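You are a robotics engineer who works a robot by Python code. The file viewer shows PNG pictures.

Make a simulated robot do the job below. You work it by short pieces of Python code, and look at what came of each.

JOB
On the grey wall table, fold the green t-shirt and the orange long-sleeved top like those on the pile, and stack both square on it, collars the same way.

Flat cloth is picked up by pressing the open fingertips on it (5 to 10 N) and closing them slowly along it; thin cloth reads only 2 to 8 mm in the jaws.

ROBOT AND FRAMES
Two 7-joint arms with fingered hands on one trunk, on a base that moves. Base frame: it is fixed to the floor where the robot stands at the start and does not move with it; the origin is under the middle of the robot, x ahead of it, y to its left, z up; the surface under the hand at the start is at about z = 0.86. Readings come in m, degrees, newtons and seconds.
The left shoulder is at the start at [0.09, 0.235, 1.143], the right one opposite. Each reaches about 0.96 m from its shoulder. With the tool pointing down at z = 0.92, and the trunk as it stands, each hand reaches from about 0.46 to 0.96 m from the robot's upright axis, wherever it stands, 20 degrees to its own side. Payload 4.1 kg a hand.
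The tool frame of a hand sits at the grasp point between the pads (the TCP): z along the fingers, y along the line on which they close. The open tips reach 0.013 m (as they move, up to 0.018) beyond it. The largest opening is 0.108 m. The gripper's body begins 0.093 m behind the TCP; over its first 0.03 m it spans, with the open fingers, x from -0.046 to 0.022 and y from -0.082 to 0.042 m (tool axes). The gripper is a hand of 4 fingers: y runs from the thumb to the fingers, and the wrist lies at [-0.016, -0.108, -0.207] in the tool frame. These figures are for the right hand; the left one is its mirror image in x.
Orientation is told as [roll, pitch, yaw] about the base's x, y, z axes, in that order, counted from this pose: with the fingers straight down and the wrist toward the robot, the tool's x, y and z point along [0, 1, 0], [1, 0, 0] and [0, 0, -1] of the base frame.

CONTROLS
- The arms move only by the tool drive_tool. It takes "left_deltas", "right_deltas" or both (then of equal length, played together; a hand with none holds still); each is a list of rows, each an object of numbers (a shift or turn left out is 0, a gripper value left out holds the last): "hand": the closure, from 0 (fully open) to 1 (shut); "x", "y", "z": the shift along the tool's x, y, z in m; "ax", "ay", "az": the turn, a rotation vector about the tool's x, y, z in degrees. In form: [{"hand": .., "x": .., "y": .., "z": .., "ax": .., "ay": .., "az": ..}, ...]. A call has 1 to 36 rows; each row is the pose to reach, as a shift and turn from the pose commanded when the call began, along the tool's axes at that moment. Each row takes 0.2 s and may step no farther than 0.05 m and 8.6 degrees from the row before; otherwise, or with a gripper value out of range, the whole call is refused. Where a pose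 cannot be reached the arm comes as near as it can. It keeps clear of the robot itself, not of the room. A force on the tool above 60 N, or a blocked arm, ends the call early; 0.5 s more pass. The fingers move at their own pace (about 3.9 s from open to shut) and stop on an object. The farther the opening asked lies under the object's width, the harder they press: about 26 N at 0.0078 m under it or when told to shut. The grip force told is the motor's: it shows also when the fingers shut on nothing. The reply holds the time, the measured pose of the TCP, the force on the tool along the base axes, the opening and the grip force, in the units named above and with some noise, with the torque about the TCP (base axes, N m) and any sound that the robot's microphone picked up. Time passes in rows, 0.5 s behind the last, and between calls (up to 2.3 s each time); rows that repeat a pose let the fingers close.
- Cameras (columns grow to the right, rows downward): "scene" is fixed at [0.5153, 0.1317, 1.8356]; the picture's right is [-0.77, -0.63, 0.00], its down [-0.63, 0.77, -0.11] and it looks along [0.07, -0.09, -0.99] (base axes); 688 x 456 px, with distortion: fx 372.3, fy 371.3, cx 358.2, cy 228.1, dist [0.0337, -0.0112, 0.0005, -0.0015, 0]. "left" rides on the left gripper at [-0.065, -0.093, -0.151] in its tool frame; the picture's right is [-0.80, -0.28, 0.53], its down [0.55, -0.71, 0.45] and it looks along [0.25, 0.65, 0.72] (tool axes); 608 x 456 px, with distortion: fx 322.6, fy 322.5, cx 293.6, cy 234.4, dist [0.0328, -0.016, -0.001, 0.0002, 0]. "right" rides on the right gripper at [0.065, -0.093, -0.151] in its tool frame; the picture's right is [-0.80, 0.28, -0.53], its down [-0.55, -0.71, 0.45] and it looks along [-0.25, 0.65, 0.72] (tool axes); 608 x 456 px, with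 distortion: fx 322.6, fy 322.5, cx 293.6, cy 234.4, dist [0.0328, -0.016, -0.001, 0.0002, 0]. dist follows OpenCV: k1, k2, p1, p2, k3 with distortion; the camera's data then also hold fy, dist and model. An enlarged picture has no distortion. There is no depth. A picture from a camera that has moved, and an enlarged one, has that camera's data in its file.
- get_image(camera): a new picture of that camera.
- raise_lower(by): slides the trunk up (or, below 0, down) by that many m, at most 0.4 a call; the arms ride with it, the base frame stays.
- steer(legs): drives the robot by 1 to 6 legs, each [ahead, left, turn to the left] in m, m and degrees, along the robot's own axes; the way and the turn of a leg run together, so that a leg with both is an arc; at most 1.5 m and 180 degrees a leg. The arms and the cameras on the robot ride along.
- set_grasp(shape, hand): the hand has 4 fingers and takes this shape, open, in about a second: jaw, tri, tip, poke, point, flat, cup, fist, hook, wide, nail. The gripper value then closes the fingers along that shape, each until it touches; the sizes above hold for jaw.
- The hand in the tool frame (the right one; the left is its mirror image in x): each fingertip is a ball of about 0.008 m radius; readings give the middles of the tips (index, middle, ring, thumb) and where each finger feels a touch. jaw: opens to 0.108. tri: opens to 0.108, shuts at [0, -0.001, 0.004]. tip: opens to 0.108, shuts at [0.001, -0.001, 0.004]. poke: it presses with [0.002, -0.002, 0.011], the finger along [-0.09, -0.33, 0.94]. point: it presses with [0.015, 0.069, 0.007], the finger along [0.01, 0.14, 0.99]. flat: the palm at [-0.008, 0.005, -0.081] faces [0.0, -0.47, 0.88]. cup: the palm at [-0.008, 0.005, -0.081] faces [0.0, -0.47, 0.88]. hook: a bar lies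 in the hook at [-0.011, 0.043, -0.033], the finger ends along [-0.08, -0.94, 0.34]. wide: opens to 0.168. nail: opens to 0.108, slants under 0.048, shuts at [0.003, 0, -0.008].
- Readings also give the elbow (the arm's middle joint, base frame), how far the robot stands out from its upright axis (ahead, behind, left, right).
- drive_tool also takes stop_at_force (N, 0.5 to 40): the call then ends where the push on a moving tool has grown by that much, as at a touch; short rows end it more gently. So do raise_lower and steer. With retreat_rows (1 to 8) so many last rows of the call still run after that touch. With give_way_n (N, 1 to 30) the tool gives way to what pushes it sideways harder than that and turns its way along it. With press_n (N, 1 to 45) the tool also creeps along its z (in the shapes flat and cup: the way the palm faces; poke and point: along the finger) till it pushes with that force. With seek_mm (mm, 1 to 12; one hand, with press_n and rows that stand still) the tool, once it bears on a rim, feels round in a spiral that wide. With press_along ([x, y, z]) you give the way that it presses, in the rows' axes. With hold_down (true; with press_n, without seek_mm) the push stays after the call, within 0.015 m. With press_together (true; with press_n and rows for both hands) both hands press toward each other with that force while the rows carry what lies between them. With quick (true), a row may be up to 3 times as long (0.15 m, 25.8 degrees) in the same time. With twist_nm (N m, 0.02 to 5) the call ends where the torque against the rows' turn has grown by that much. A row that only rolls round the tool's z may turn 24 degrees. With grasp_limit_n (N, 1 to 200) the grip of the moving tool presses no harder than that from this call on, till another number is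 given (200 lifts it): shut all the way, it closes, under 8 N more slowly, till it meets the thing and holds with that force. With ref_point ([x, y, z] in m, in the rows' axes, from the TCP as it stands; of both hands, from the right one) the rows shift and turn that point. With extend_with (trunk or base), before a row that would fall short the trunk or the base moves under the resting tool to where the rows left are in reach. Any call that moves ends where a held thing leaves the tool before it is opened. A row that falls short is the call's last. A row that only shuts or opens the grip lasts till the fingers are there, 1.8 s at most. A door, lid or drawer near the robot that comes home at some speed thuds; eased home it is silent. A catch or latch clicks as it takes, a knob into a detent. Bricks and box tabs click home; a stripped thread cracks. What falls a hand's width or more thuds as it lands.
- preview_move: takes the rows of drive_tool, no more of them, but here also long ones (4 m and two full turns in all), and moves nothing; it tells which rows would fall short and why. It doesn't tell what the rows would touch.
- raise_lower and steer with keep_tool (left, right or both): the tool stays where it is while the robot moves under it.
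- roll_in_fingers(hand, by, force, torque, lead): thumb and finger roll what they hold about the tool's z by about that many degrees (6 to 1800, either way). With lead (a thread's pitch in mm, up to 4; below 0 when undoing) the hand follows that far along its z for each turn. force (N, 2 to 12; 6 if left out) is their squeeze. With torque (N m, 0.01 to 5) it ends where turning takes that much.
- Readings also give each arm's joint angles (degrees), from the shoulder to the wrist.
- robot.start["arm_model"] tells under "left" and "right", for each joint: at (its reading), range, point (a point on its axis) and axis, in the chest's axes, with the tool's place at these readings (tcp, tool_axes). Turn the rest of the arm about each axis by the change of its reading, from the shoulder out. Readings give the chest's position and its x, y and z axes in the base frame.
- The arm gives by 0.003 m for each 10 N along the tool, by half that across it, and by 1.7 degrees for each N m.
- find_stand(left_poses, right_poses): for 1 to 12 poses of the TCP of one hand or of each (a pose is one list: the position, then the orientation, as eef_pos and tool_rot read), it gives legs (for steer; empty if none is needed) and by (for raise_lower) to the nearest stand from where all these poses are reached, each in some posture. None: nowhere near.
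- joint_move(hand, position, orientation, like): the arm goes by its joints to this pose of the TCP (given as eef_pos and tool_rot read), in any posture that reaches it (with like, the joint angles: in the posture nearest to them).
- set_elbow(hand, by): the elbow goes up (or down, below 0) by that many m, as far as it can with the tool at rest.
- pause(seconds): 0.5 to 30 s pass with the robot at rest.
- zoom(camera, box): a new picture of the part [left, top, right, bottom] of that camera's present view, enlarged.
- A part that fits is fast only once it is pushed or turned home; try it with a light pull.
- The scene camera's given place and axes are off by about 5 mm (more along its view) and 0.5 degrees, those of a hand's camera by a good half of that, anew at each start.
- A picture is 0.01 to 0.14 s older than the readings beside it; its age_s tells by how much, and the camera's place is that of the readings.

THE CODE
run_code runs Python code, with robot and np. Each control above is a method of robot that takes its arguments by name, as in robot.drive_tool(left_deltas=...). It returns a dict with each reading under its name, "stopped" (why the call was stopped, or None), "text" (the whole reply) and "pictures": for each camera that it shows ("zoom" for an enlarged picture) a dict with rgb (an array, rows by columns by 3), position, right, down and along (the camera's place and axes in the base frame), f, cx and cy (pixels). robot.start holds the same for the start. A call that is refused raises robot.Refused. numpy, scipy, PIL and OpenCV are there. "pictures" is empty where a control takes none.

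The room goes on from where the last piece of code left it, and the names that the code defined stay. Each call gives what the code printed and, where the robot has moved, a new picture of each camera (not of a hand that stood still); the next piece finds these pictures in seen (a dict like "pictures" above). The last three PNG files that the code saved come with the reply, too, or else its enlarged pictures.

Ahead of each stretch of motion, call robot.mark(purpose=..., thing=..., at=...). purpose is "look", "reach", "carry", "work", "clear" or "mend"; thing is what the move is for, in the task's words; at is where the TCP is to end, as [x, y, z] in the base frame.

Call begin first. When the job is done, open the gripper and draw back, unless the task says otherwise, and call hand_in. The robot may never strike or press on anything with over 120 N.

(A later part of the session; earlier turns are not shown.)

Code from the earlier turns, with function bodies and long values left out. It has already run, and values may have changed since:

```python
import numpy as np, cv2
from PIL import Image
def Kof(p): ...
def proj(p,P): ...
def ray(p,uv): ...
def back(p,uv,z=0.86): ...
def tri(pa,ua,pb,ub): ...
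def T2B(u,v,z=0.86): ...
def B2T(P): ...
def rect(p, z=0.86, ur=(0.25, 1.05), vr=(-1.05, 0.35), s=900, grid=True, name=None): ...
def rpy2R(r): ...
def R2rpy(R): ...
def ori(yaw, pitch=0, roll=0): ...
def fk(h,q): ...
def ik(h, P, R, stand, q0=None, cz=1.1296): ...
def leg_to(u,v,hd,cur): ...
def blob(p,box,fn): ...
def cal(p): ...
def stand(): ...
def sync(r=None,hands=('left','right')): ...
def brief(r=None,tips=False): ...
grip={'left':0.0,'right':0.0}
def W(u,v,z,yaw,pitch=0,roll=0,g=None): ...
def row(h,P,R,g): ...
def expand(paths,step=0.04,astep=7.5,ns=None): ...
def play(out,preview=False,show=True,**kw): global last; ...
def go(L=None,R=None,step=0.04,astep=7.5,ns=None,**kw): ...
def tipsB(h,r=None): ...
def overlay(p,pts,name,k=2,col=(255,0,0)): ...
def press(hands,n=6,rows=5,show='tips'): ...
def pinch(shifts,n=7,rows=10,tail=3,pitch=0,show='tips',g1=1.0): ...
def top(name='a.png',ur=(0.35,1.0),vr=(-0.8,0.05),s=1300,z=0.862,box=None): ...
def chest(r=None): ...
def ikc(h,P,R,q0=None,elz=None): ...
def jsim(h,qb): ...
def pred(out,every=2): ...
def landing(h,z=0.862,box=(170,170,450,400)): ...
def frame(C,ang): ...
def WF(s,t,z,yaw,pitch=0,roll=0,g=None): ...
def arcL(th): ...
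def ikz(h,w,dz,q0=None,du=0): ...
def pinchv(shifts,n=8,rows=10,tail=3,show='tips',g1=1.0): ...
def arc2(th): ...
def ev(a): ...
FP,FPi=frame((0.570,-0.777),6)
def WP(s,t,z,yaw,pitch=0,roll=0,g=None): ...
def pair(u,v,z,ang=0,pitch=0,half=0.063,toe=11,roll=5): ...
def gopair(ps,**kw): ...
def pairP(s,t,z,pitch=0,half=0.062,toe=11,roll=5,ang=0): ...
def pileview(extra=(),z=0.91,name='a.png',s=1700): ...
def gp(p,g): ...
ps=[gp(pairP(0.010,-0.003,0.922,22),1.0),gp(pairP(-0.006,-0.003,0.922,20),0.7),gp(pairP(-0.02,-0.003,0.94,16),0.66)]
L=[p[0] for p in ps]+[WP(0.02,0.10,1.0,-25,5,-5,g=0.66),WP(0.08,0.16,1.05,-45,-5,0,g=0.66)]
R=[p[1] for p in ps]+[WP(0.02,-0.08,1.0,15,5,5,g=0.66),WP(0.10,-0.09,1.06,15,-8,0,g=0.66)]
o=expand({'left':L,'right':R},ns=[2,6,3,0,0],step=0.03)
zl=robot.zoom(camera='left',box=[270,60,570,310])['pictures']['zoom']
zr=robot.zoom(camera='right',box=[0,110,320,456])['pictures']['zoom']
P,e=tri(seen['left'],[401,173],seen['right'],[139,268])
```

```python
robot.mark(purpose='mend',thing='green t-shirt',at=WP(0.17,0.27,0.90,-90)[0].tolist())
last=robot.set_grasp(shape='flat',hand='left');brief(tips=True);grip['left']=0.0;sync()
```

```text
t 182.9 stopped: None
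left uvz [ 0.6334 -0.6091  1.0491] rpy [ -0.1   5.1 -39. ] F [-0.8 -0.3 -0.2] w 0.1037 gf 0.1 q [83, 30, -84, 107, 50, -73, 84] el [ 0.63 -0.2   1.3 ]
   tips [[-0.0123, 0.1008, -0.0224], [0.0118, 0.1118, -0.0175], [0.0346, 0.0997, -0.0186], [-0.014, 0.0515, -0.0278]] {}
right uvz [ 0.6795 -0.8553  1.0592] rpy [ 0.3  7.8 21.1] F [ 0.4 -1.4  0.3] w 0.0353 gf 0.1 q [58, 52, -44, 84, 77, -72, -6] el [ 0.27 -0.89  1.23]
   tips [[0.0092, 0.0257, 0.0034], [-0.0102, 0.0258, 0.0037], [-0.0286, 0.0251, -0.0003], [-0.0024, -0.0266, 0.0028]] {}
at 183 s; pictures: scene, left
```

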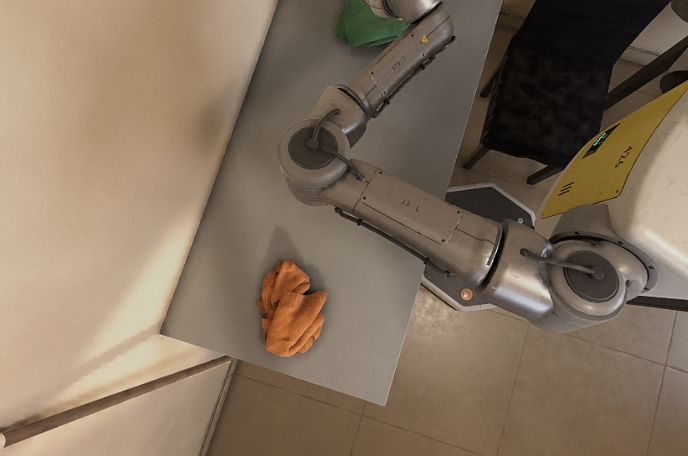

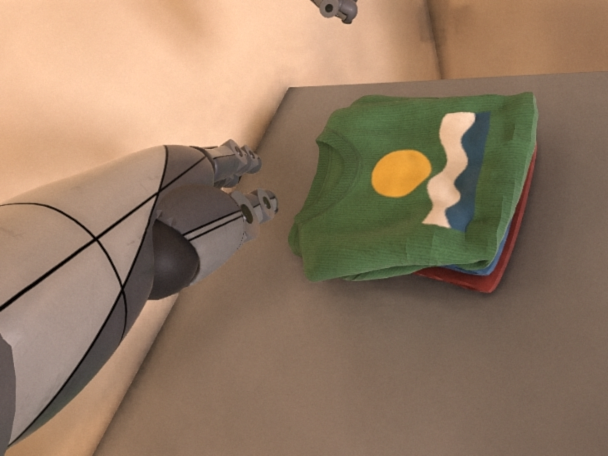

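```python
def WT(s,t,z,yaw=-90,pitch=3,tip=(0.0118,0.1118,-0.0175)):
    w=WP(s,t,z,yaw,pitch);return (w[0]-w[1]@np.array(tip),w[1],None)
L=[WT(0.15,0.13,0.98,-70,0),WT(0.165,0.165,0.92),WT(0.165,0.16,0.882)]
R=[WP(0.12,-0.055,1.0,8,-2),WP(0.135,-0.045,0.95,5,1),WP(0.135,-0.045,0.924,5,2)]
o=expand({'left':L,'right':R},step=0.025,ns=[0,0,4]);pred(o,5);play(o,preview=True)
play(o);robot.zoom(camera='left',box=[200,60,460,260]);robot.zoom(camera='right',box=[20,60,330,330]);
```

```text
left 0 [ 0.636 -0.595  1.032] [ 80.  32. -86. 108.  48. -68.  80.] 0.0 [ 0.63 -0.18  1.29]
left 5 [ 0.658 -0.524  0.946] [ 71.  43. -93. 109.  39. -40.  56.] 0.0 [ 0.63 -0.09  1.25]
left 10 [ 0.694 -0.489  0.878] [  74.   44. -108.   97.   46.  -13.   38.] 0.0 [ 0.63 -0.09  1.27]
left 12 [ 0.694 -0.492  0.859] [  72.   42. -108.   94.   45.  -13.   38.] 0.0 [ 0.63 -0.1   1.25]
right 0 [ 0.683 -0.848  1.047] [ 57.  51. -44.  84.  75. -70.  -4.] 0.0 [ 0.27 -0.89  1.22]
right 5 [ 0.699 -0.816  0.988] [ 49.  47. -44.  87.  63. -60.   7.] 0.0 [ 0.26 -0.87  1.17]
right 10 [ 0.709 -0.808  0.937] [ 46.  43. -45.  84.  56. -54.   8.] 0.0 [ 0.26 -0.86  1.14]
right 12 [ 0.709 -0.808  0.924] [ 45.  43. -45.  83.  56. -52.   8.] 0.0 [ 0.26 -0.86  1.13]
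13 rows; every row is in reach
left fingertips at the last pose, as now bent (base frame): [[0.866, -0.284, 0.889], [0.892, -0.282, 0.884], [0.906, -0.26, 0.884], [0.841, -0.242, 0.89]]
right fingertips at the last pose, as now bent (base frame): [[0.98, -0.456, 0.921], [0.99, -0.472, 0.921], [1.0, -0.487, 0.925], [0.942, -0.494, 0.92]]
t 186.8 stopped: None
left uvz [ 0.694  -0.4922  0.8601] rpy [  0.2  -3.  -84. ] F [ 0.  -0.8 -1.2] w 0.0 gf 0.0 q [70, 43, -104, 96, 48, -16, 33] el [ 0.63 -0.08  1.24]
right uvz [ 0.7079 -0.8083  0.9245] rpy [-0.2 -1.7 11.2] F [ 0.4 -0.5  0.9] w 0.037 gf 0.1 q [45, 44, -47, 84, 56, -52, 9] el [ 0.25 -0.86  1.14]
["left joints allow a turn about the tool's z of: [10.0, -170.0]", "right joints allow a turn about the tool's z of: [140.0, -60.0]"]
at 187 s; pictures: scene, right, left, 197_zoom.png, 198_zoom.png
```

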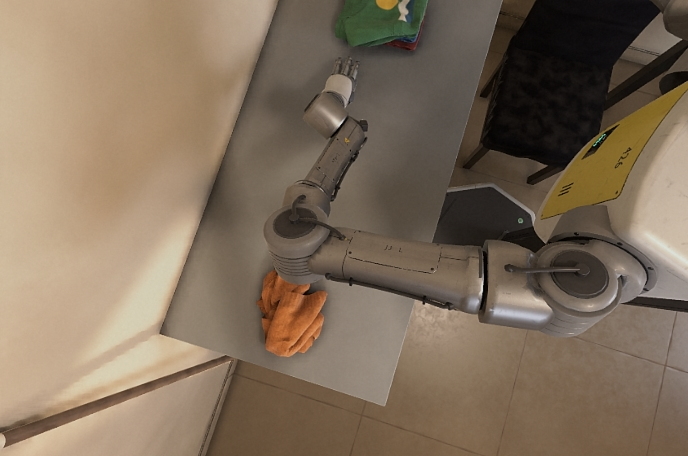

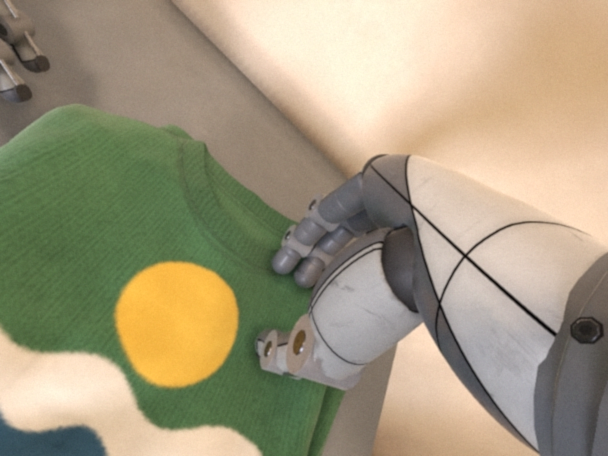

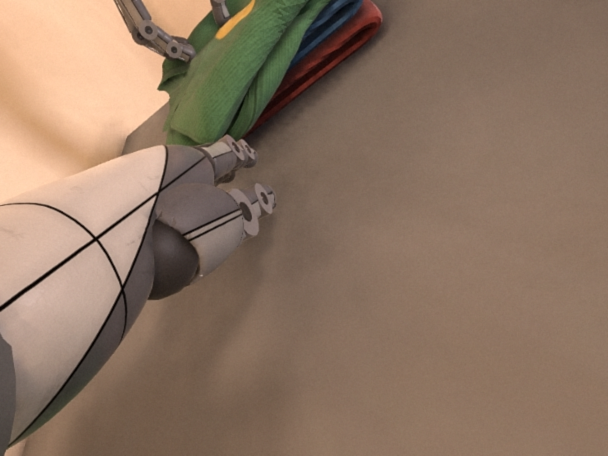

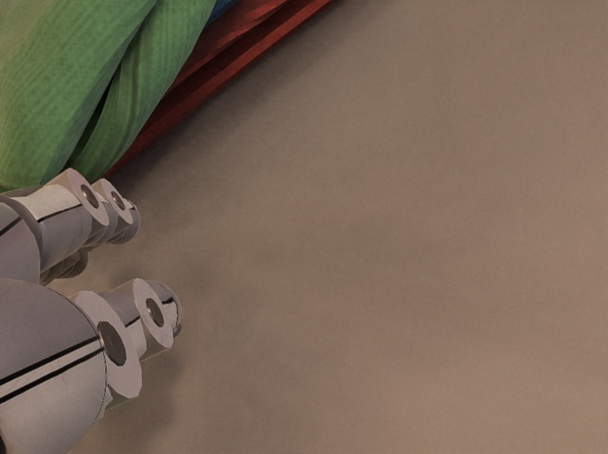

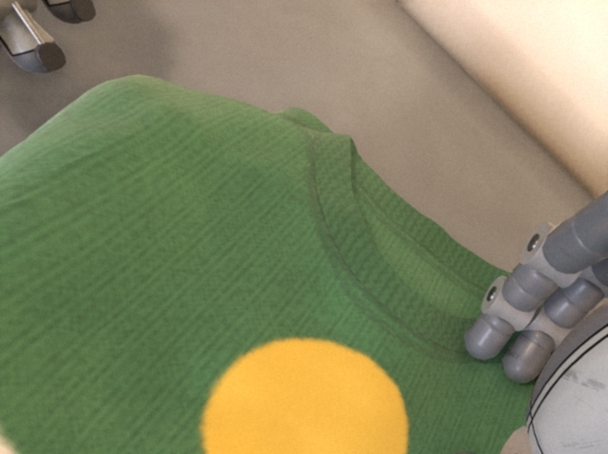

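```python
zl=robot.zoom(camera='left',box=[140,0,400,195])['pictures']['zoom']
zs=robot.zoom(camera='scene',box=[315,0,435,80])['pictures']['zoom']
print(B2T(tipsB('left')).round(3),[np.round(FPi(x),3) for x in B2T(tipsB('left'))])
```

```text
[[ 0.692 -0.596  0.893]
 [ 0.718 -0.604  0.887]
 [ 0.74  -0.591  0.892]
 [ 0.685 -0.545  0.893]] [array([0.14 , 0.167]), array([0.165, 0.157]), array([0.188, 0.167]), array([0.139, 0.219])]
at 187 s; pictures: 200_zoom.png, 201_zoom.png
```

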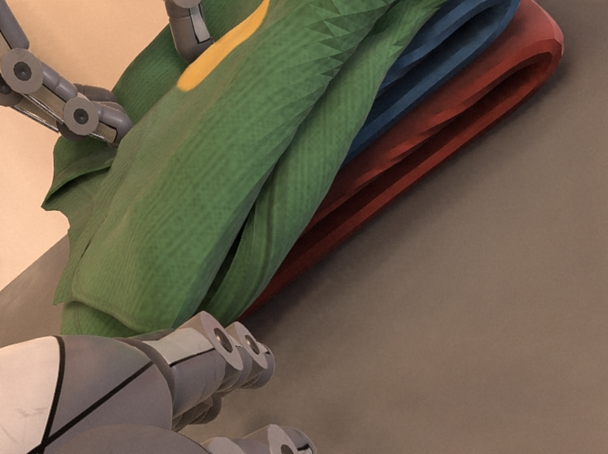

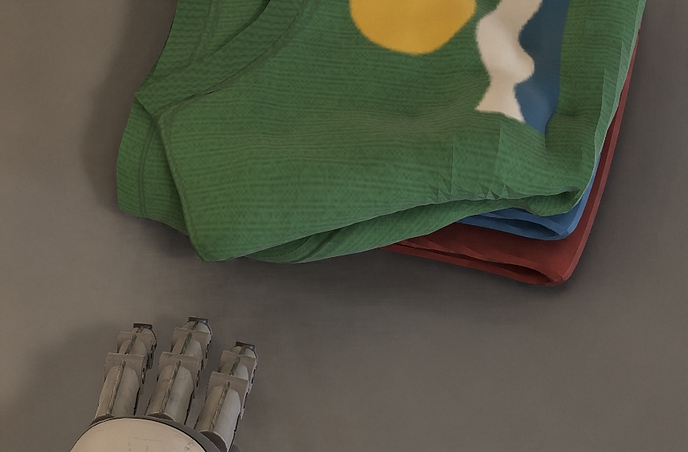

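```python
L=[WT(0.16,0.135,0.879),WT(0.16,0.118,0.882),WT(0.16,0.098,0.898),WT(0.16,0.082,0.908),WT(0.16,0.048,0.909)]
o=expand({'left':L},step=0.008);pred(o,6)
play(o);robot.zoom(camera='left',box=[140,40,440,265]);robot.zoom(camera='right',box=[0,30,330,330]);
```

```text
left 0 [ 0.693 -0.498  0.858] [  71.   41. -104.   94.   49.  -15.   33.] 0.0 [ 0.63 -0.1   1.24]
left 6 [ 0.693 -0.534  0.859] [  73.   37. -105.   90.   52.  -16.   33.] 0.0 [ 0.63 -0.13  1.24]
left 12 [ 0.697 -0.565  0.881] [  77.   34. -106.   88.   57.  -16.   32.] 0.0 [ 0.63 -0.16  1.26]
left 18 [ 0.701 -0.604  0.886] [  80.   28. -108.   82.   65.  -14.   30.] 0.0 [ 0.63 -0.2   1.27]
t 191.9 stopped: None
left uvz [ 0.7004 -0.6041  0.8869] rpy [  0.2  -3.  -84. ] F [-0.3 -0.2 -1.6] w 0.0 gf 0.0 q [79, 29, -106, 84, 62, -16, 31] el [ 0.63 -0.19  1.26]
right uvz [ 0.7083 -0.8088  0.9244] rpy [-0.2 -1.7 11.2] F [ 0.6 -0.5  0.7] w 0.0284 gf 1.1 q [45, 44, -47, 84, 56, -52, 9] el [ 0.25 -0.86  1.14]
["left joints allow a turn about the tool's z of: [0.0, -150.0]"]
at 192 s; pictures: scene, right, left, 203_zoom.png, 204_zoom.png
```

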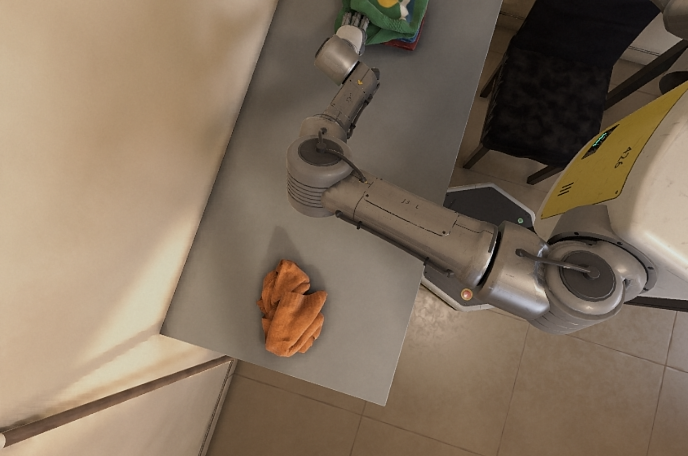

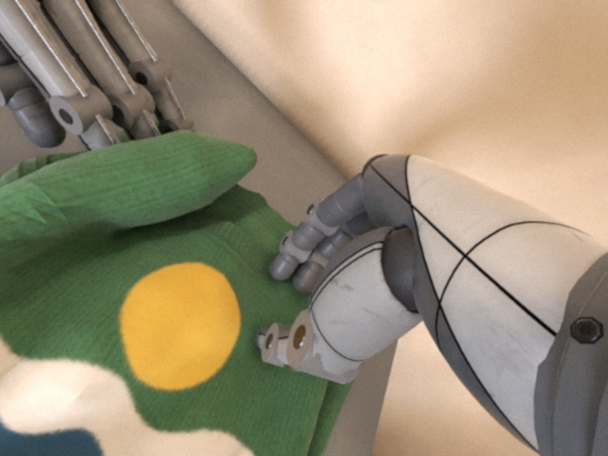

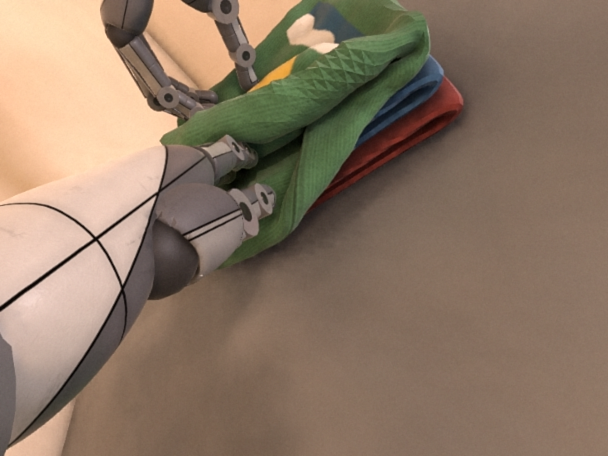

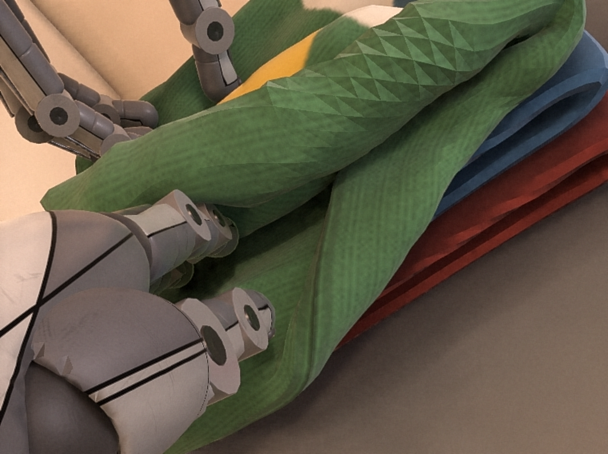

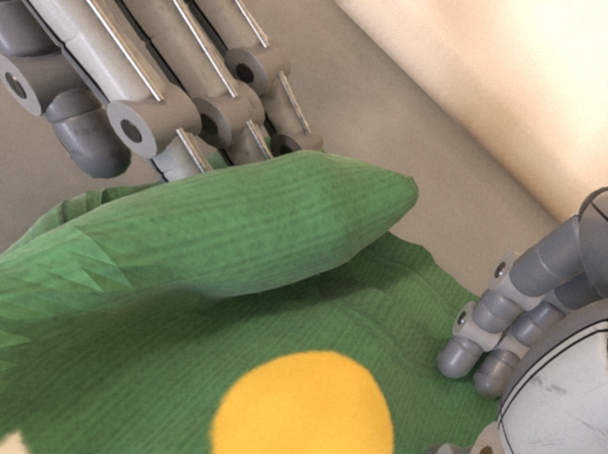

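```python
sync(hands=('right',))
R=[WP(0.135,-0.04,0.943,5,2),WP(0.135,0.0,0.946,5,2),WP(0.135,0.035,0.952,5,2)]
o=expand({'right':R},step=0.01);play(o,preview=True)
robot.mark(purpose='mend',thing='green t-shirt',at=R[-1][0].tolist())
play(o);robot.zoom(camera='left',box=[140,20,440,245]);
```

```text
11 rows; every row is in reach
right fingertips at the last pose, as now bent (base frame): [[0.938, -0.388, 0.948], [0.949, -0.402, 0.949], [0.954, -0.421, 0.952], [0.907, -0.419, 0.948]]
t 194.6 stopped: None
left uvz [ 0.7004 -0.6041  0.8866] rpy [  0.2  -3.  -84.1] F [-0.5  0.2 -1.8] w 0.0 gf 0.0 q [79, 29, -106, 84, 62, -16, 31] el [ 0.63 -0.19  1.26]
right uvz [ 0.7008 -0.7279  0.9513] rpy [-0.1 -2.2 10.7] F [ 1.3 -2.5 -0.5] w 0.0343 gf 0.1 q [44, 42, -47, 96, 46, -59, 23] el [ 0.26 -0.85  1.12]
["right joints allow a turn about the tool's z of: [160.0, -100.0]"]
at 195 s; pictures: scene, right, 208_zoom.png
```

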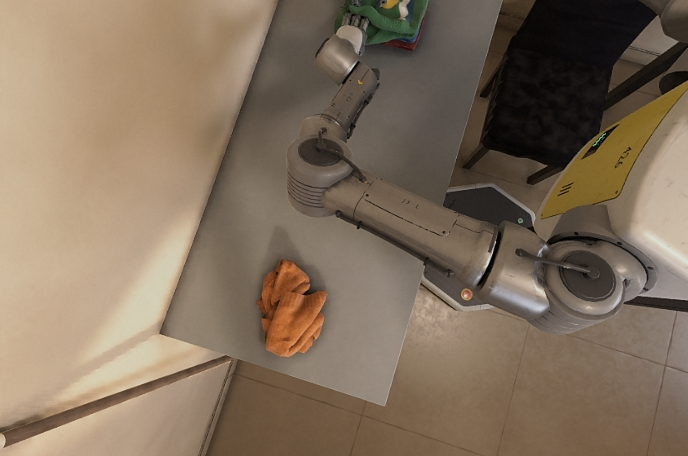

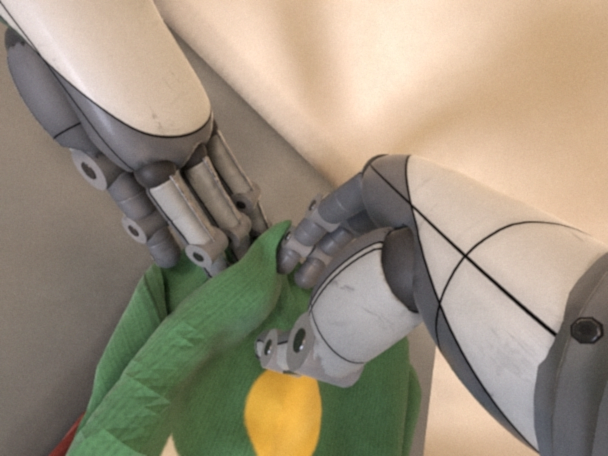

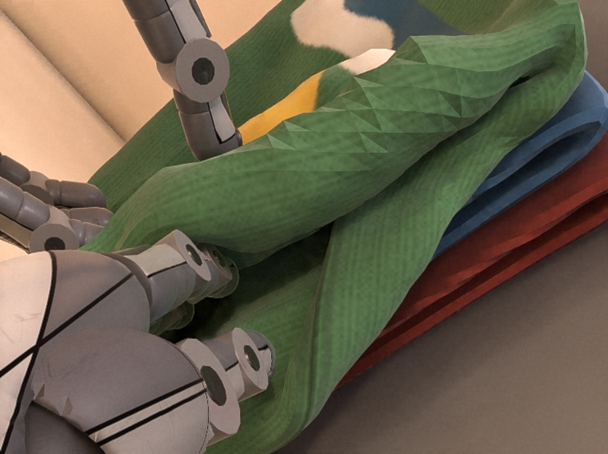

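```python
go(None,[WP(0.135,0.062,0.958,5,2),WP(0.13,0.03,0.962,5,2),WP(0.125,0.012,0.927,5,2)],step=0.01,show=False)
L=[WT(0.20,0.05,0.909),WT(0.27,0.06,0.909),WT(0.27,0.13,0.93),WT(0.20,0.20,0.96)]
o=expand({'left':L},step=0.014);pred(o,6);play(o,preview=True)
play(o);robot.zoom(camera='scene',box=[315,0,435,80]);
```

```text
left 0 [ 0.714 -0.602  0.886] [  82.   27. -110.   80.   72.  -12.   24.] 0.0 [ 0.63 -0.21  1.28]
left 6 [ 0.786 -0.586  0.886] [ 73.  26. -88.  64.  98. -29. -19.] 0.0 [ 0.62 -0.2   1.23]
left 12 [ 0.804 -0.534  0.9  ] [ 72.  33. -87.  70. 100. -30. -22.] 0.0 [ 0.63 -0.16  1.24]
left 18 [ 0.763 -0.479  0.922] [ 71.  45. -89.  91.  84. -27.  -4.] 0.0 [ 0.63 -0.08  1.26]
left 22 [ 0.725 -0.448  0.937] [ 68.  52. -87. 103.  72. -29.   7.] 0.0 [ 0.62 -0.03  1.26]
23 rows; every row is in reach
left fingertips at the last pose, as now bent (base frame): [[0.879, -0.235, 0.97], [0.905, -0.232, 0.965], [0.921, -0.213, 0.969], [0.853, -0.192, 0.971]]
t 204.1 stopped: None
left uvz [ 0.7243 -0.4486  0.9383] rpy [  0.1  -3.  -84.1] F [-0.   1.  -0.4] w 0.0 gf 0.1 q [80, 52, -106, 104, 66, -16, 20] el [ 0.63 -0.05  1.32]
right uvz [ 0.6933 -0.7517  0.9265] rpy [-0.1 -2.2 10.7] F [ 0.  -1.3  0.2] w 0.0356 gf 0.0 q [42, 43, -47, 93, 47, -55, 19] el [ 0.24 -0.85  1.12]
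["left joints allow a turn about the tool's z of: [0.0, -160.0]"]
at 204 s; pictures: scene, right, left, 213_zoom.png
```

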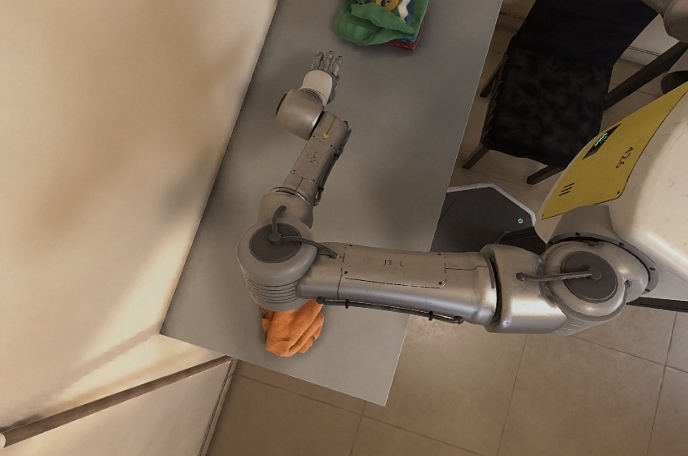

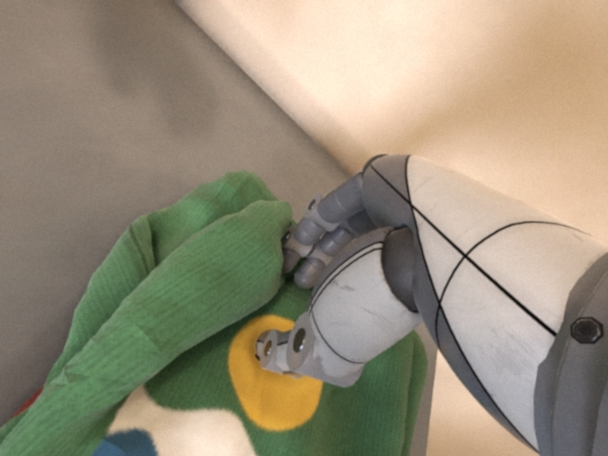

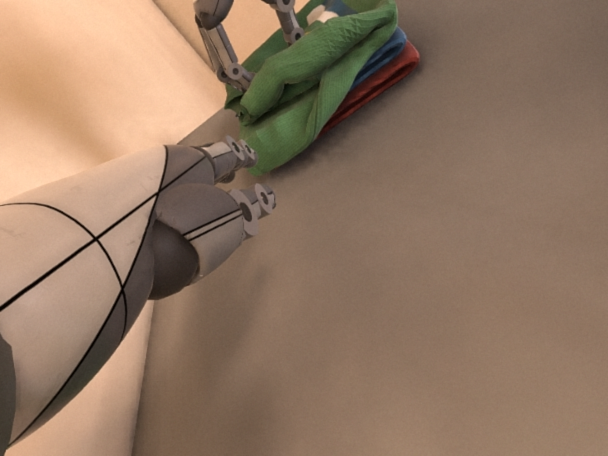

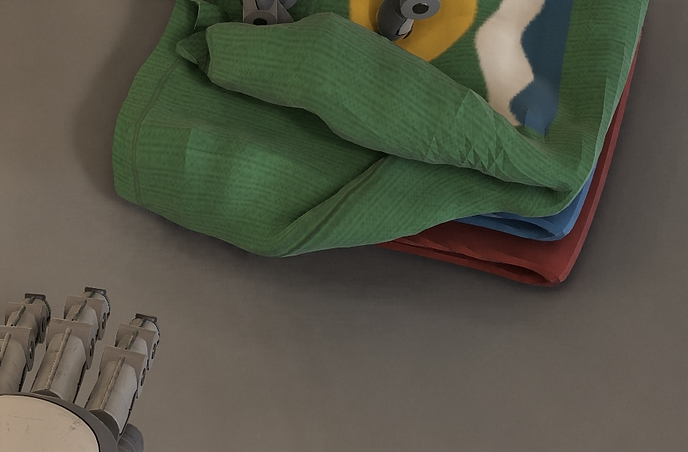

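```python
robot.mark(purpose='mend',thing='green t-shirt',at=WP(0.17,-0.07,1.0,10)[0].tolist())
last=robot.set_grasp(shape='jaw',hand='left');grip['left']=0.0;sync()
L=[W(0.72,-0.50,0.99,-62,0,0,g=0.35),WP(0.14,0.15,1.0,-35,0,-3,g=0.66)]
R=[WP(0.125,-0.02,0.97,5,2),WP(0.17,-0.075,1.0,10,0,3,g=0.7)]
o=expand({'left':L,'right':R},step=0.025,ns=[5,5]);pred(o,5);play(o,preview=True)
play(o,show='tips')
```

```text
left 0 [ 0.723 -0.459  0.949] [  77.   51. -101.  104.   61.  -21.   28.] 0.0 [ 0.63 -0.05  1.31]
left 5 [ 0.715 -0.523  0.992] [ 76.  44. -91. 105.  44. -46.  64.] 0.0 [ 0.64 -0.09  1.29]
left 9 [ 0.694 -0.613  1.   ] [ 78.  28. -88.  97.  40. -68.  92.] 0.0 [ 0.63 -0.2   1.26]
right 0 [ 0.694 -0.758  0.935] [ 43.  43. -47.  92.  49. -55.  18.] 0.0 [ 0.25 -0.85  1.13]
right 5 [ 0.707 -0.794  0.976] [ 47.  45. -45.  88.  58. -57.  11.] 0.0 [ 0.26 -0.87  1.16]
right 9 [ 0.747 -0.834  1.   ] [ 56.  41. -42.  69.  72. -60.  -8.] 0.0 [ 0.31 -0.85  1.19]
10 rows; every row is in reach
left fingertips at the last pose, as now bent (base frame): [[0.935, -0.318, 0.996], [0.939, -0.3, 0.994], [0.941, -0.282, 0.998], [0.816, -0.289, 0.997]]
right fingertips at the last pose, as now bent (base frame): [[1.024, -0.464, 0.997], [1.035, -0.478, 0.996], [1.047, -0.491, 0.999], [0.988, -0.505, 0.997]]
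t 208.3 stopped: None
left uvz [ 0.694  -0.6147  0.9991] rpy [ -2.8  -0.4 -28.9] F [-2.   1.  -1.5] w 0.0378 gf 0.0 q [76, 28, -86, 98, 39, -70, 91] el [ 0.62 -0.2   1.25]
   tips [[-0.009, 0.0271, 0.0039], [0.0101, 0.0261, 0.0031], [0.0271, 0.0275, 0.0006], [0.0025, -0.0258, 0.0034]] {}
right uvz [ 0.7467 -0.8345  0.9994] rpy [ 3.   0.  15.8] F [-0.3 -0.2 -0.6] w 0.0326 gf 0.1 q [57, 43, -45, 72, 73, -59, -6] el [ 0.3  -0.85  1.2 ]
   tips [[0.0092, 0.0241, 0.0039], [-0.0095, 0.0239, 0.0035], [-0.0282, 0.0257, -0.0001], [-0.0018, -0.0247, 0.0037]] {}
["left joints allow a turn about the tool's z of: [50.0, -110.0]", "right joints allow a turn about the tool's z of: [130.0, -30.0]"]
at 208 s; pictures: scene, right, left
```

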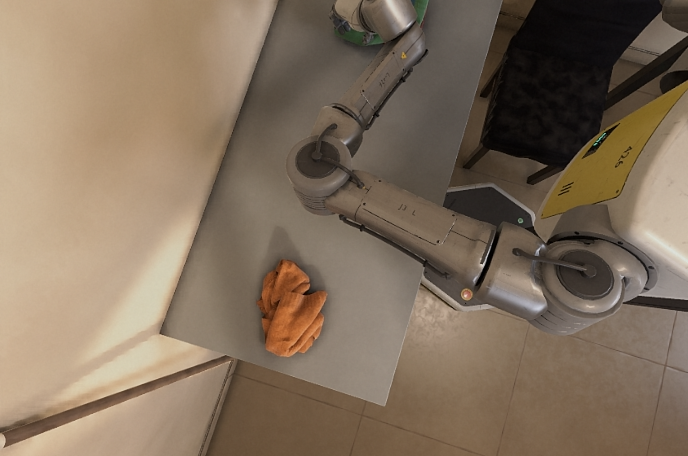

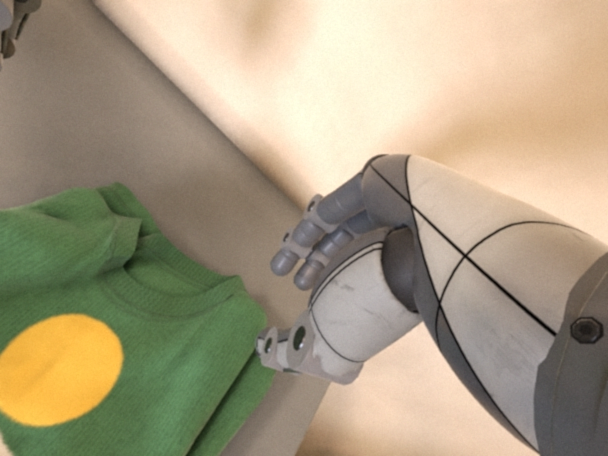

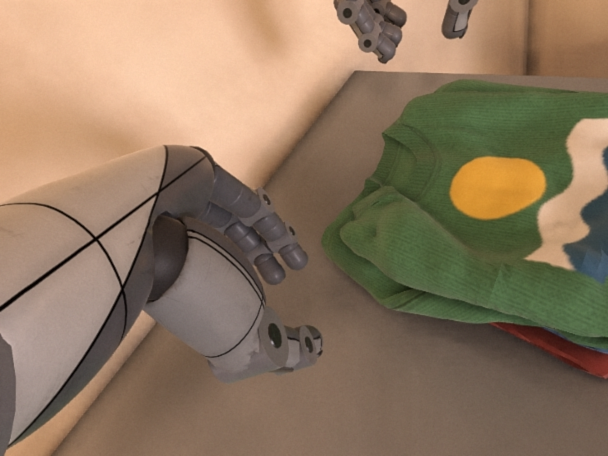

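```python
zl=robot.zoom(camera='left',box=[300,70,560,330])['pictures']['zoom'];zr=robot.zoom(camera='right',box=[20,160,310,420])['pictures']['zoom']
for nm,a,b in (('L shoulder corner',[341,231],[101,188]),('L neck kink',[392,187],[140,220]),('R collar pt',[383,134],[238,276]),('R shoulder',[412,101],[266,318]),('hem corner L',[323,240],[118,183]),('sun',[497,186],[60,370])):
    P,e=tri(seen['left'],a,seen['right'],b);t=B2T(P)[0];print(nm,t.round(3),np.round(FPi(t),3),round(e,4))
```

```text
L shoulder corner [ 0.755 -0.685  0.921] [0.193 0.072] 0.0
L neck kink [ 0.736 -0.732  0.942] [0.17  0.027] 0.0208
R collar pt [ 0.79  -0.804  0.909] [ 0.216 -0.049] 0.0032
R shoulder [ 0.778 -0.844  0.915] [ 0.2   -0.088] 0.0059
hem corner L [ 0.781 -0.675  0.899] [0.221 0.08 ] 0.0031
sun [ 0.662 -0.769  0.918] [ 0.093 -0.002] 0.0031
at 208 s; pictures: 219_zoom.png, 220_zoom.png
```

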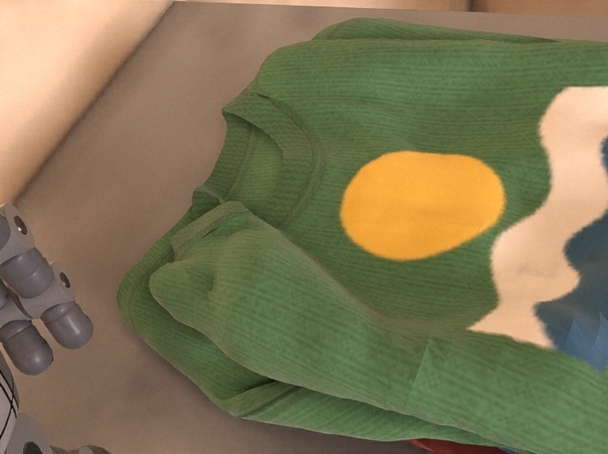

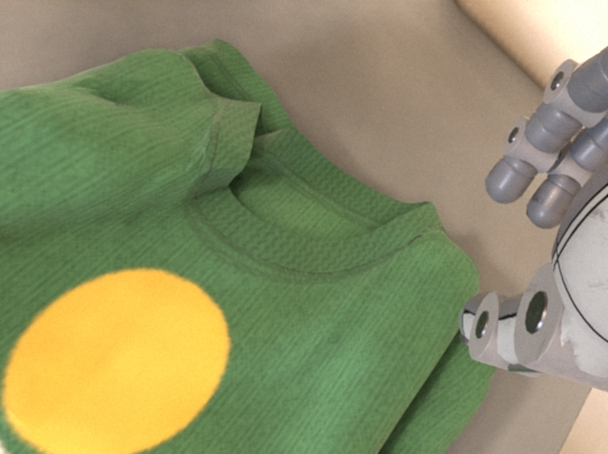

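```python
robot.mark(purpose='mend',thing='green t-shirt',at=WP(0.166,0.066,0.921,-12)[0].tolist())
L=[WP(0.182,0.068,0.965,-14,1,-4,g=0.66),WP(0.182,0.066,0.921,-12,1,-4)]
R=[WP(0.184,-0.068,0.96,10,1,4,g=0.68),WP(0.184,-0.068,0.917,10,1,4)]
o=expand({'left':L,'right':R},step=0.02,ns=[0,5]);pred(o,20);play(o,preview=True)
play(o,show='tips')
```

```text
left 0 [ 0.704 -0.629  0.993] [ 76.  24. -85.  92.  40. -70.  92.] 0.0 [ 0.62 -0.22  1.24]
left 9 [ 0.744 -0.692  0.921] [ 75.   5. -88.  58.  40. -68. 101.] 0.0 [ 0.56 -0.33  1.2 ]
right 0 [ 0.75  -0.832  0.992] [ 57.  42. -45.  69.  74. -58.  -8.] 0.0 [ 0.31 -0.85  1.19]
right 9 [ 0.76  -0.825  0.917] [ 55.  36. -46.  59.  75. -52. -15.] 0.0 [ 0.33 -0.82  1.16]
10 rows; every row is in reach
left fingertips at the last pose, as now bent (base frame): [[0.98, -0.358, 0.918], [0.975, -0.34, 0.916], [0.971, -0.323, 0.919], [0.927, -0.362, 0.917]]
right fingertips at the last pose, as now bent (base frame): [[1.03, -0.451, 0.914], [1.042, -0.466, 0.913], [1.054, -0.48, 0.916], [0.999, -0.49, 0.914]]
t 211.0 stopped: None
left uvz [ 0.745  -0.6934  0.9208] rpy [-4.  -1.1 -6.2] F [ 1.5 -0.8  2.7] w 0.037 gf 0.0 q [74, 5, -87, 59, 38, -69, 100] el [ 0.56 -0.32  1.2 ]
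   tips [[-0.009, 0.0271, 0.0039], [0.0101, 0.0261, 0.0031], [0.0271, 0.0275, 0.0006], [0.0025, -0.0258, 0.0034]] {}
right uvz [ 0.7605 -0.8269  0.921 ] rpy [ 3.9 -0.9 15.9] F [-0.2 -2.2 10.2] w 0.0341 gf 0.1 q [55, 36, -46, 60, 74, -52, -14] el [ 0.32 -0.82  1.16]
   tips [[0.0088, 0.0252, 0.003], [-0.0095, 0.0239, 0.0035], [-0.0278, 0.0262, 0.0001], [-0.0018, -0.0247, 0.0037]] {}
["left joints allow a turn about the tool's z of: [60.0, -30.0]", "right joints allow a turn about the tool's z of: [20.0, -20.0]"]
at 211 s; pictures: scene, right, left
```

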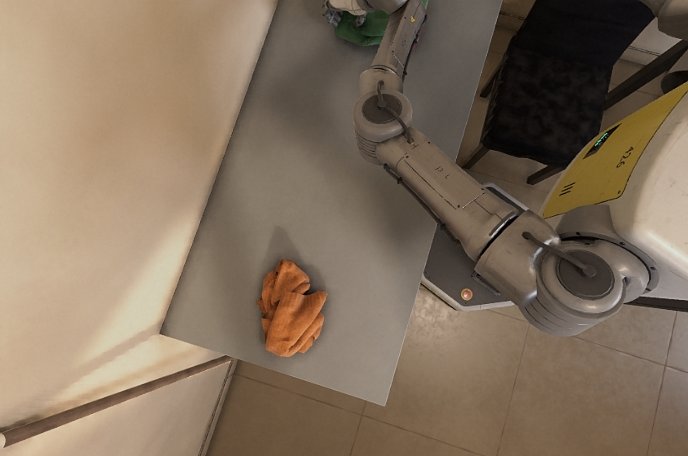

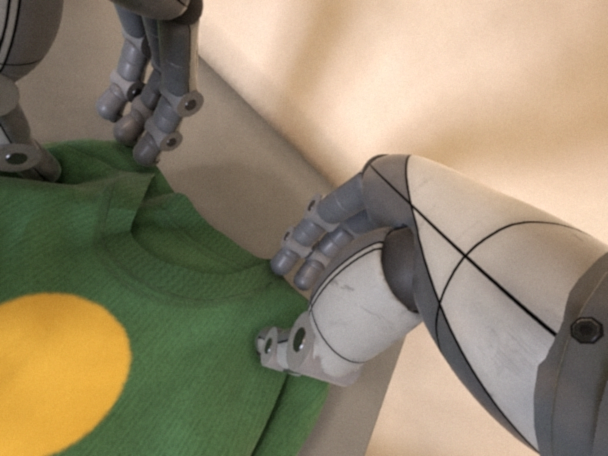

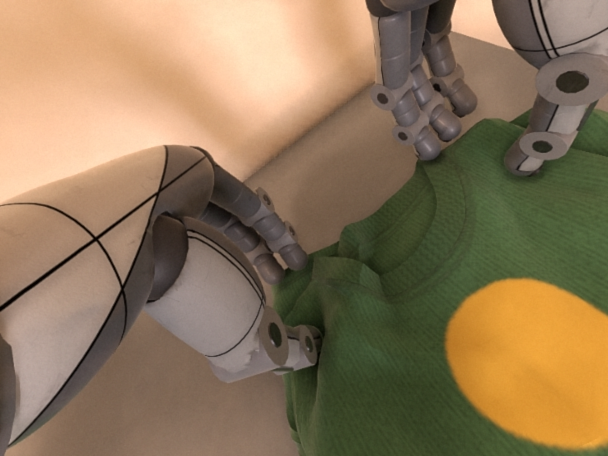

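```python
L=[WP(0.182,0.066,0.9215,-12,1,-4,g=0.66),WP(0.166,0.066,0.9215,-12,1,-4,g=1.0),WP(0.166,0.066,0.9215,-12,1,-4,g=1.0)]
R=[WP(0.184,-0.068,0.9205,10,1,4,g=0.68),WP(0.168,-0.068,0.9205,10,1,4,g=1.0),WP(0.168,-0.068,0.9205,10,1,4,g=1.0)]
go(L,R,ns=[1,10,3],show='tips')
if not last['stopped']:
    go([WP(0.145,0.072,0.985,-12,1,-4)],[WP(0.147,-0.068,0.985,10,1,4)],step=0.012,show='tips')
```

```text
t 215.0 stopped: stopped in row 14 (left hand): the held thing left the tool; the commanded pose is now the measured one
left uvz [ 0.7288 -0.6946  0.9213] rpy [-4.  -1.2 -6.2] F [ 0.3  0.1 -0.9] w 0.0 gf 25.9 q [74, 6, -88, 63, 38, -71, 103] el [ 0.56 -0.32  1.2 ]
   tips [[-0.0089, 0.0111, 0.0053], [0.0107, -0.0003, -0.0002], [0.0272, 0.0028, 0.0002], [-0.0038, 0.0055, -0.0017]] {}
right uvz [ 0.7439 -0.8274  0.9207] rpy [ 4.  -1.1 15.9] F [ 1.3 -1.5  0.4] w 0.0 gf 26.3 q [52, 39, -45, 66, 72, -52, -11] el [ 0.3  -0.84  1.16]
   tips [[0.0157, 0.0074, 0.0035], [-0.0095, 0.0095, 0.0051], [-0.0269, 0.0023, -0.0006], [0.0022, -0.0024, 0.0008]] {}
["left joints allow a turn about the tool's z of: [70.0, -30.0]", "right joints allow a turn about the tool's z of: [20.0, -30.0]", 'stopped in row 14 (left hand): the held thing left the tool; the commanded pose is now the measured one']
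at 215 s; pictures: scene, right, left
```

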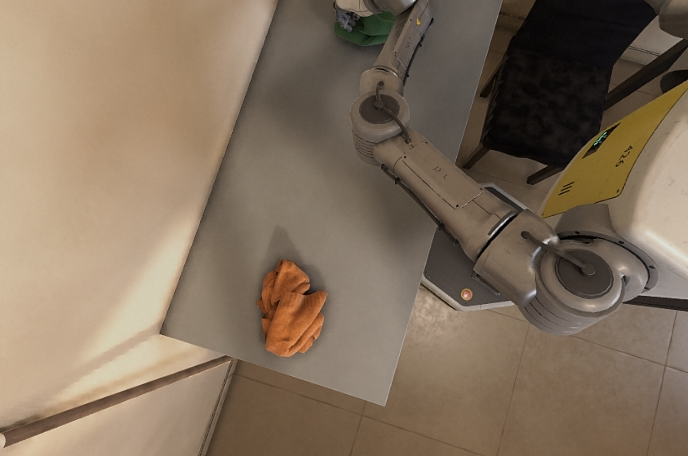

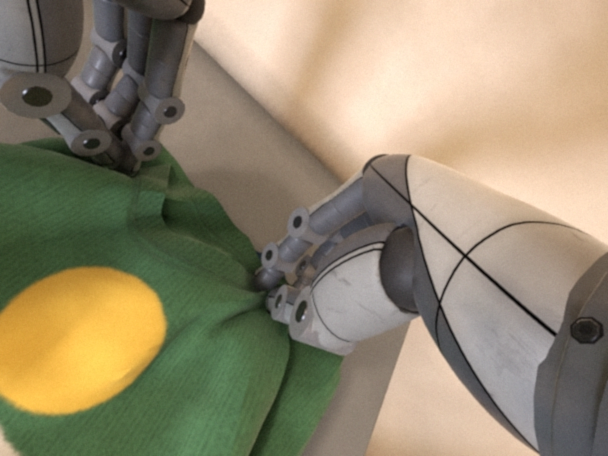

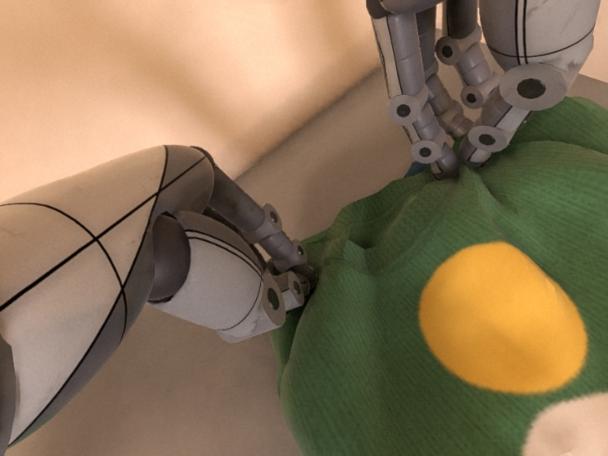

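```python
robot.zoom(camera='left',box=[390,110,530,215]);robot.zoom(camera='right',box=[50,110,210,230]);
```

```text
at 215 s; pictures: 226_zoom.png, 227_zoom.png
```

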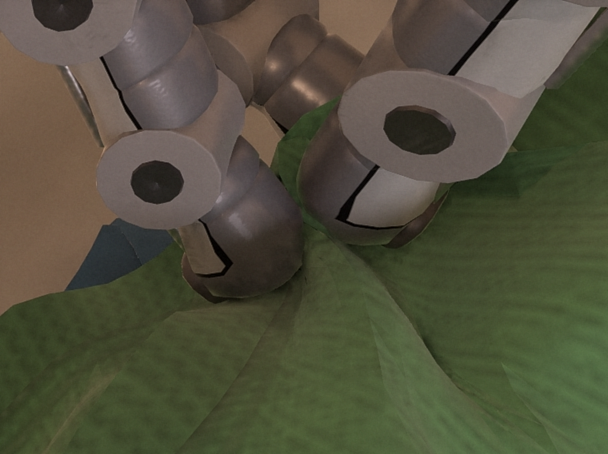

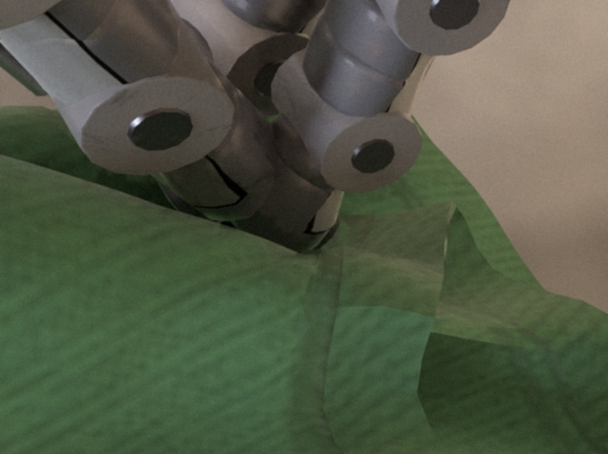

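```python
grip['left']=1.0;grip['right']=1.0
go([WP(0.166,0.07,0.945,-12,1,-4,g=0.9),WP(0.162,0.078,0.962,-12,1,-4,g=0.56)],ns=[3,7],show='tips')
zl=landing('left',z=0.915,box=(200,150,480,400));zr=robot.zoom(camera='right',box=[0,90,260,290])['pictures']['zoom'];Image.fromarray(zr['rgb']).save('b.png')
```

```text
t 217.5 stopped: None
left uvz [ 0.7233 -0.6818  0.9621] rpy [-4.1 -1.1 -6.2] F [-0.3 -0.8 -3. ] w 0.0413 gf 0.0 q [76, 10, -85, 72, 38, -77, 104] el [ 0.58 -0.3   1.22]
   tips [[-0.0088, 0.0301, 0.0038], [0.0097, 0.0297, 0.0046], [0.0272, 0.0307, -0.0001], [0.0034, -0.0294, 0.0025]] {}
right uvz [ 0.7439 -0.8271  0.9209] rpy [ 4.  -1.1 15.9] F [ 1.1 -1.6  0.5] w 0.0 gf 26.1 q [52, 39, -45, 66, 72, -52, -11] el [ 0.3  -0.84  1.16]
   tips [[0.0157, 0.0074, 0.0035], [-0.0081, 0.0093, 0.0057], [-0.0266, 0.0011, 0.0], [0.0011, -0.0009, 0.0007]] {}
["left joints allow a turn about the tool's z of: [70.0, -40.0]"]
left [[0.752, -0.694, 0.96], [0.754, -0.676, 0.957], [0.757, -0.658, 0.961], [0.694, -0.675, 0.959]]
at 217 s; pictures: scene, left, left.png, b.png
```

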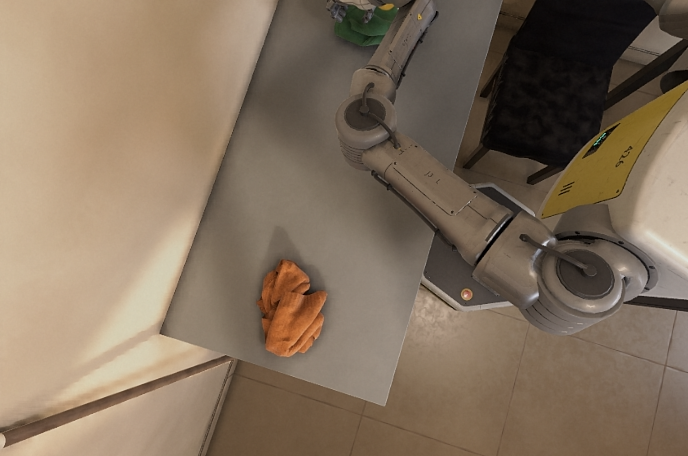

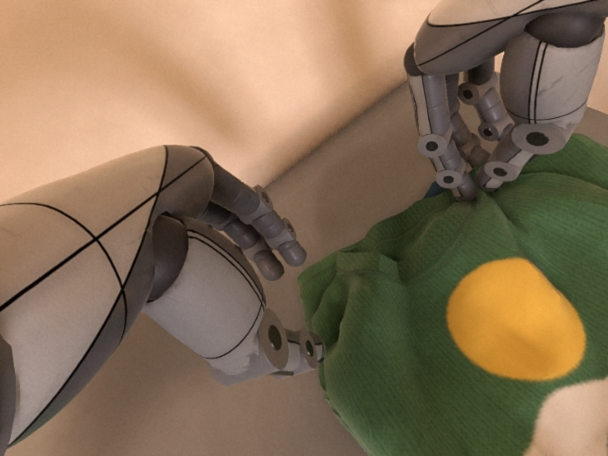

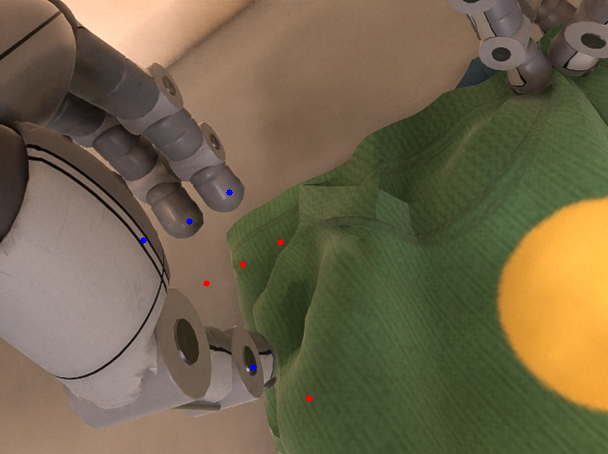

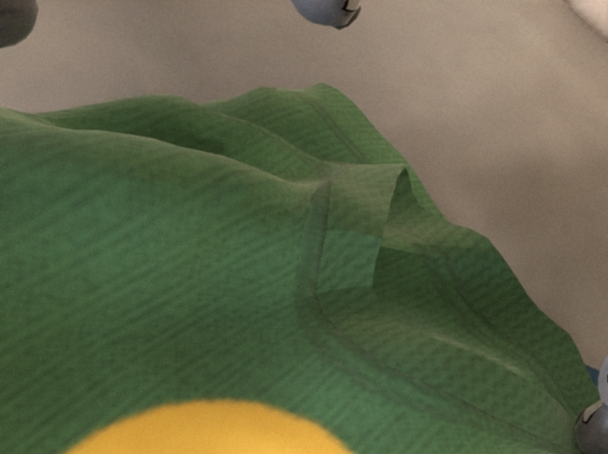

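```python
go([WP(0.150,0.066,0.926,-10,1,-3)],step=0.01,show=False)
press(('left',),5,4,show='tips')
pinchv({'left':np.array([-0.012,0.0])},n=6,rows=12)
robot.zoom(camera='right',box=[0,90,260,290]);
```

```text
t 220.1 stopped: None
left uvz [ 0.7125 -0.6954  0.9231] rpy [-3.1 -1.1 -4. ] F [0.8 0.4 1.8] w 0.0485 gf 0.1 q [74, 5, -88, 64, 38, -75, 106] el [ 0.56 -0.32  1.2 ]
   tips [[-0.0081, 0.0308, 0.0042], [0.0095, 0.031, 0.0038], [0.0281, 0.0318, 0.0005], [0.003, -0.0319, 0.0019]] {}
right uvz [ 0.7439 -0.8271  0.9209] rpy [ 4.  -1.1 15.9] F [ 0.6 -0.8  0.1] w 0.0 gf 26.3 q [52, 39, -45, 66, 72, -52, -11] el [ 0.3  -0.84  1.16]
   tips [[0.0157, 0.0074, 0.0035], [-0.0081, 0.0093, 0.0057], [-0.0266, 0.0011, 0.0], [0.0011, -0.0009, 0.0007]] {}
["left joints allow a turn about the tool's z of: [70.0, -30.0]"]
t 223.6 stopped: None
left uvz [ 0.702  -0.6957  0.9177] rpy [-3.1 -1.4 -3.9] F [3.7 2.1 6.7] w 0.007 gf 25.4 q [74, 4, -88, 65, 37, -76, 107] el [ 0.55 -0.33  1.19]
   tips [[-0.0109, 0.0125, 0.0041], [0.0103, 0.0116, 0.0029], [0.0275, 0.0068, -0.0004], [-0.0026, -0.002, -0.0001]] {}
right uvz [ 0.7438 -0.8269  0.9211] rpy [ 4.  -1.1 15.9] F [ 0.6 -0.8  0. ] w 0.0 gf 26.4 q [52, 39, -45, 66, 72, -52, -11] el [ 0.3  -0.84  1.16]
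   tips [[0.0157, 0.0074, 0.0035], [-0.0081, 0.0093, 0.0057], [-0.0266, 0.0011, 0.0], [0.0011, -0.0009, 0.0007]] {}
["left joints allow a turn about the tool's z of: [70.0, -30.0]"]
at 224 s; pictures: scene, left, 235_zoom.png
```

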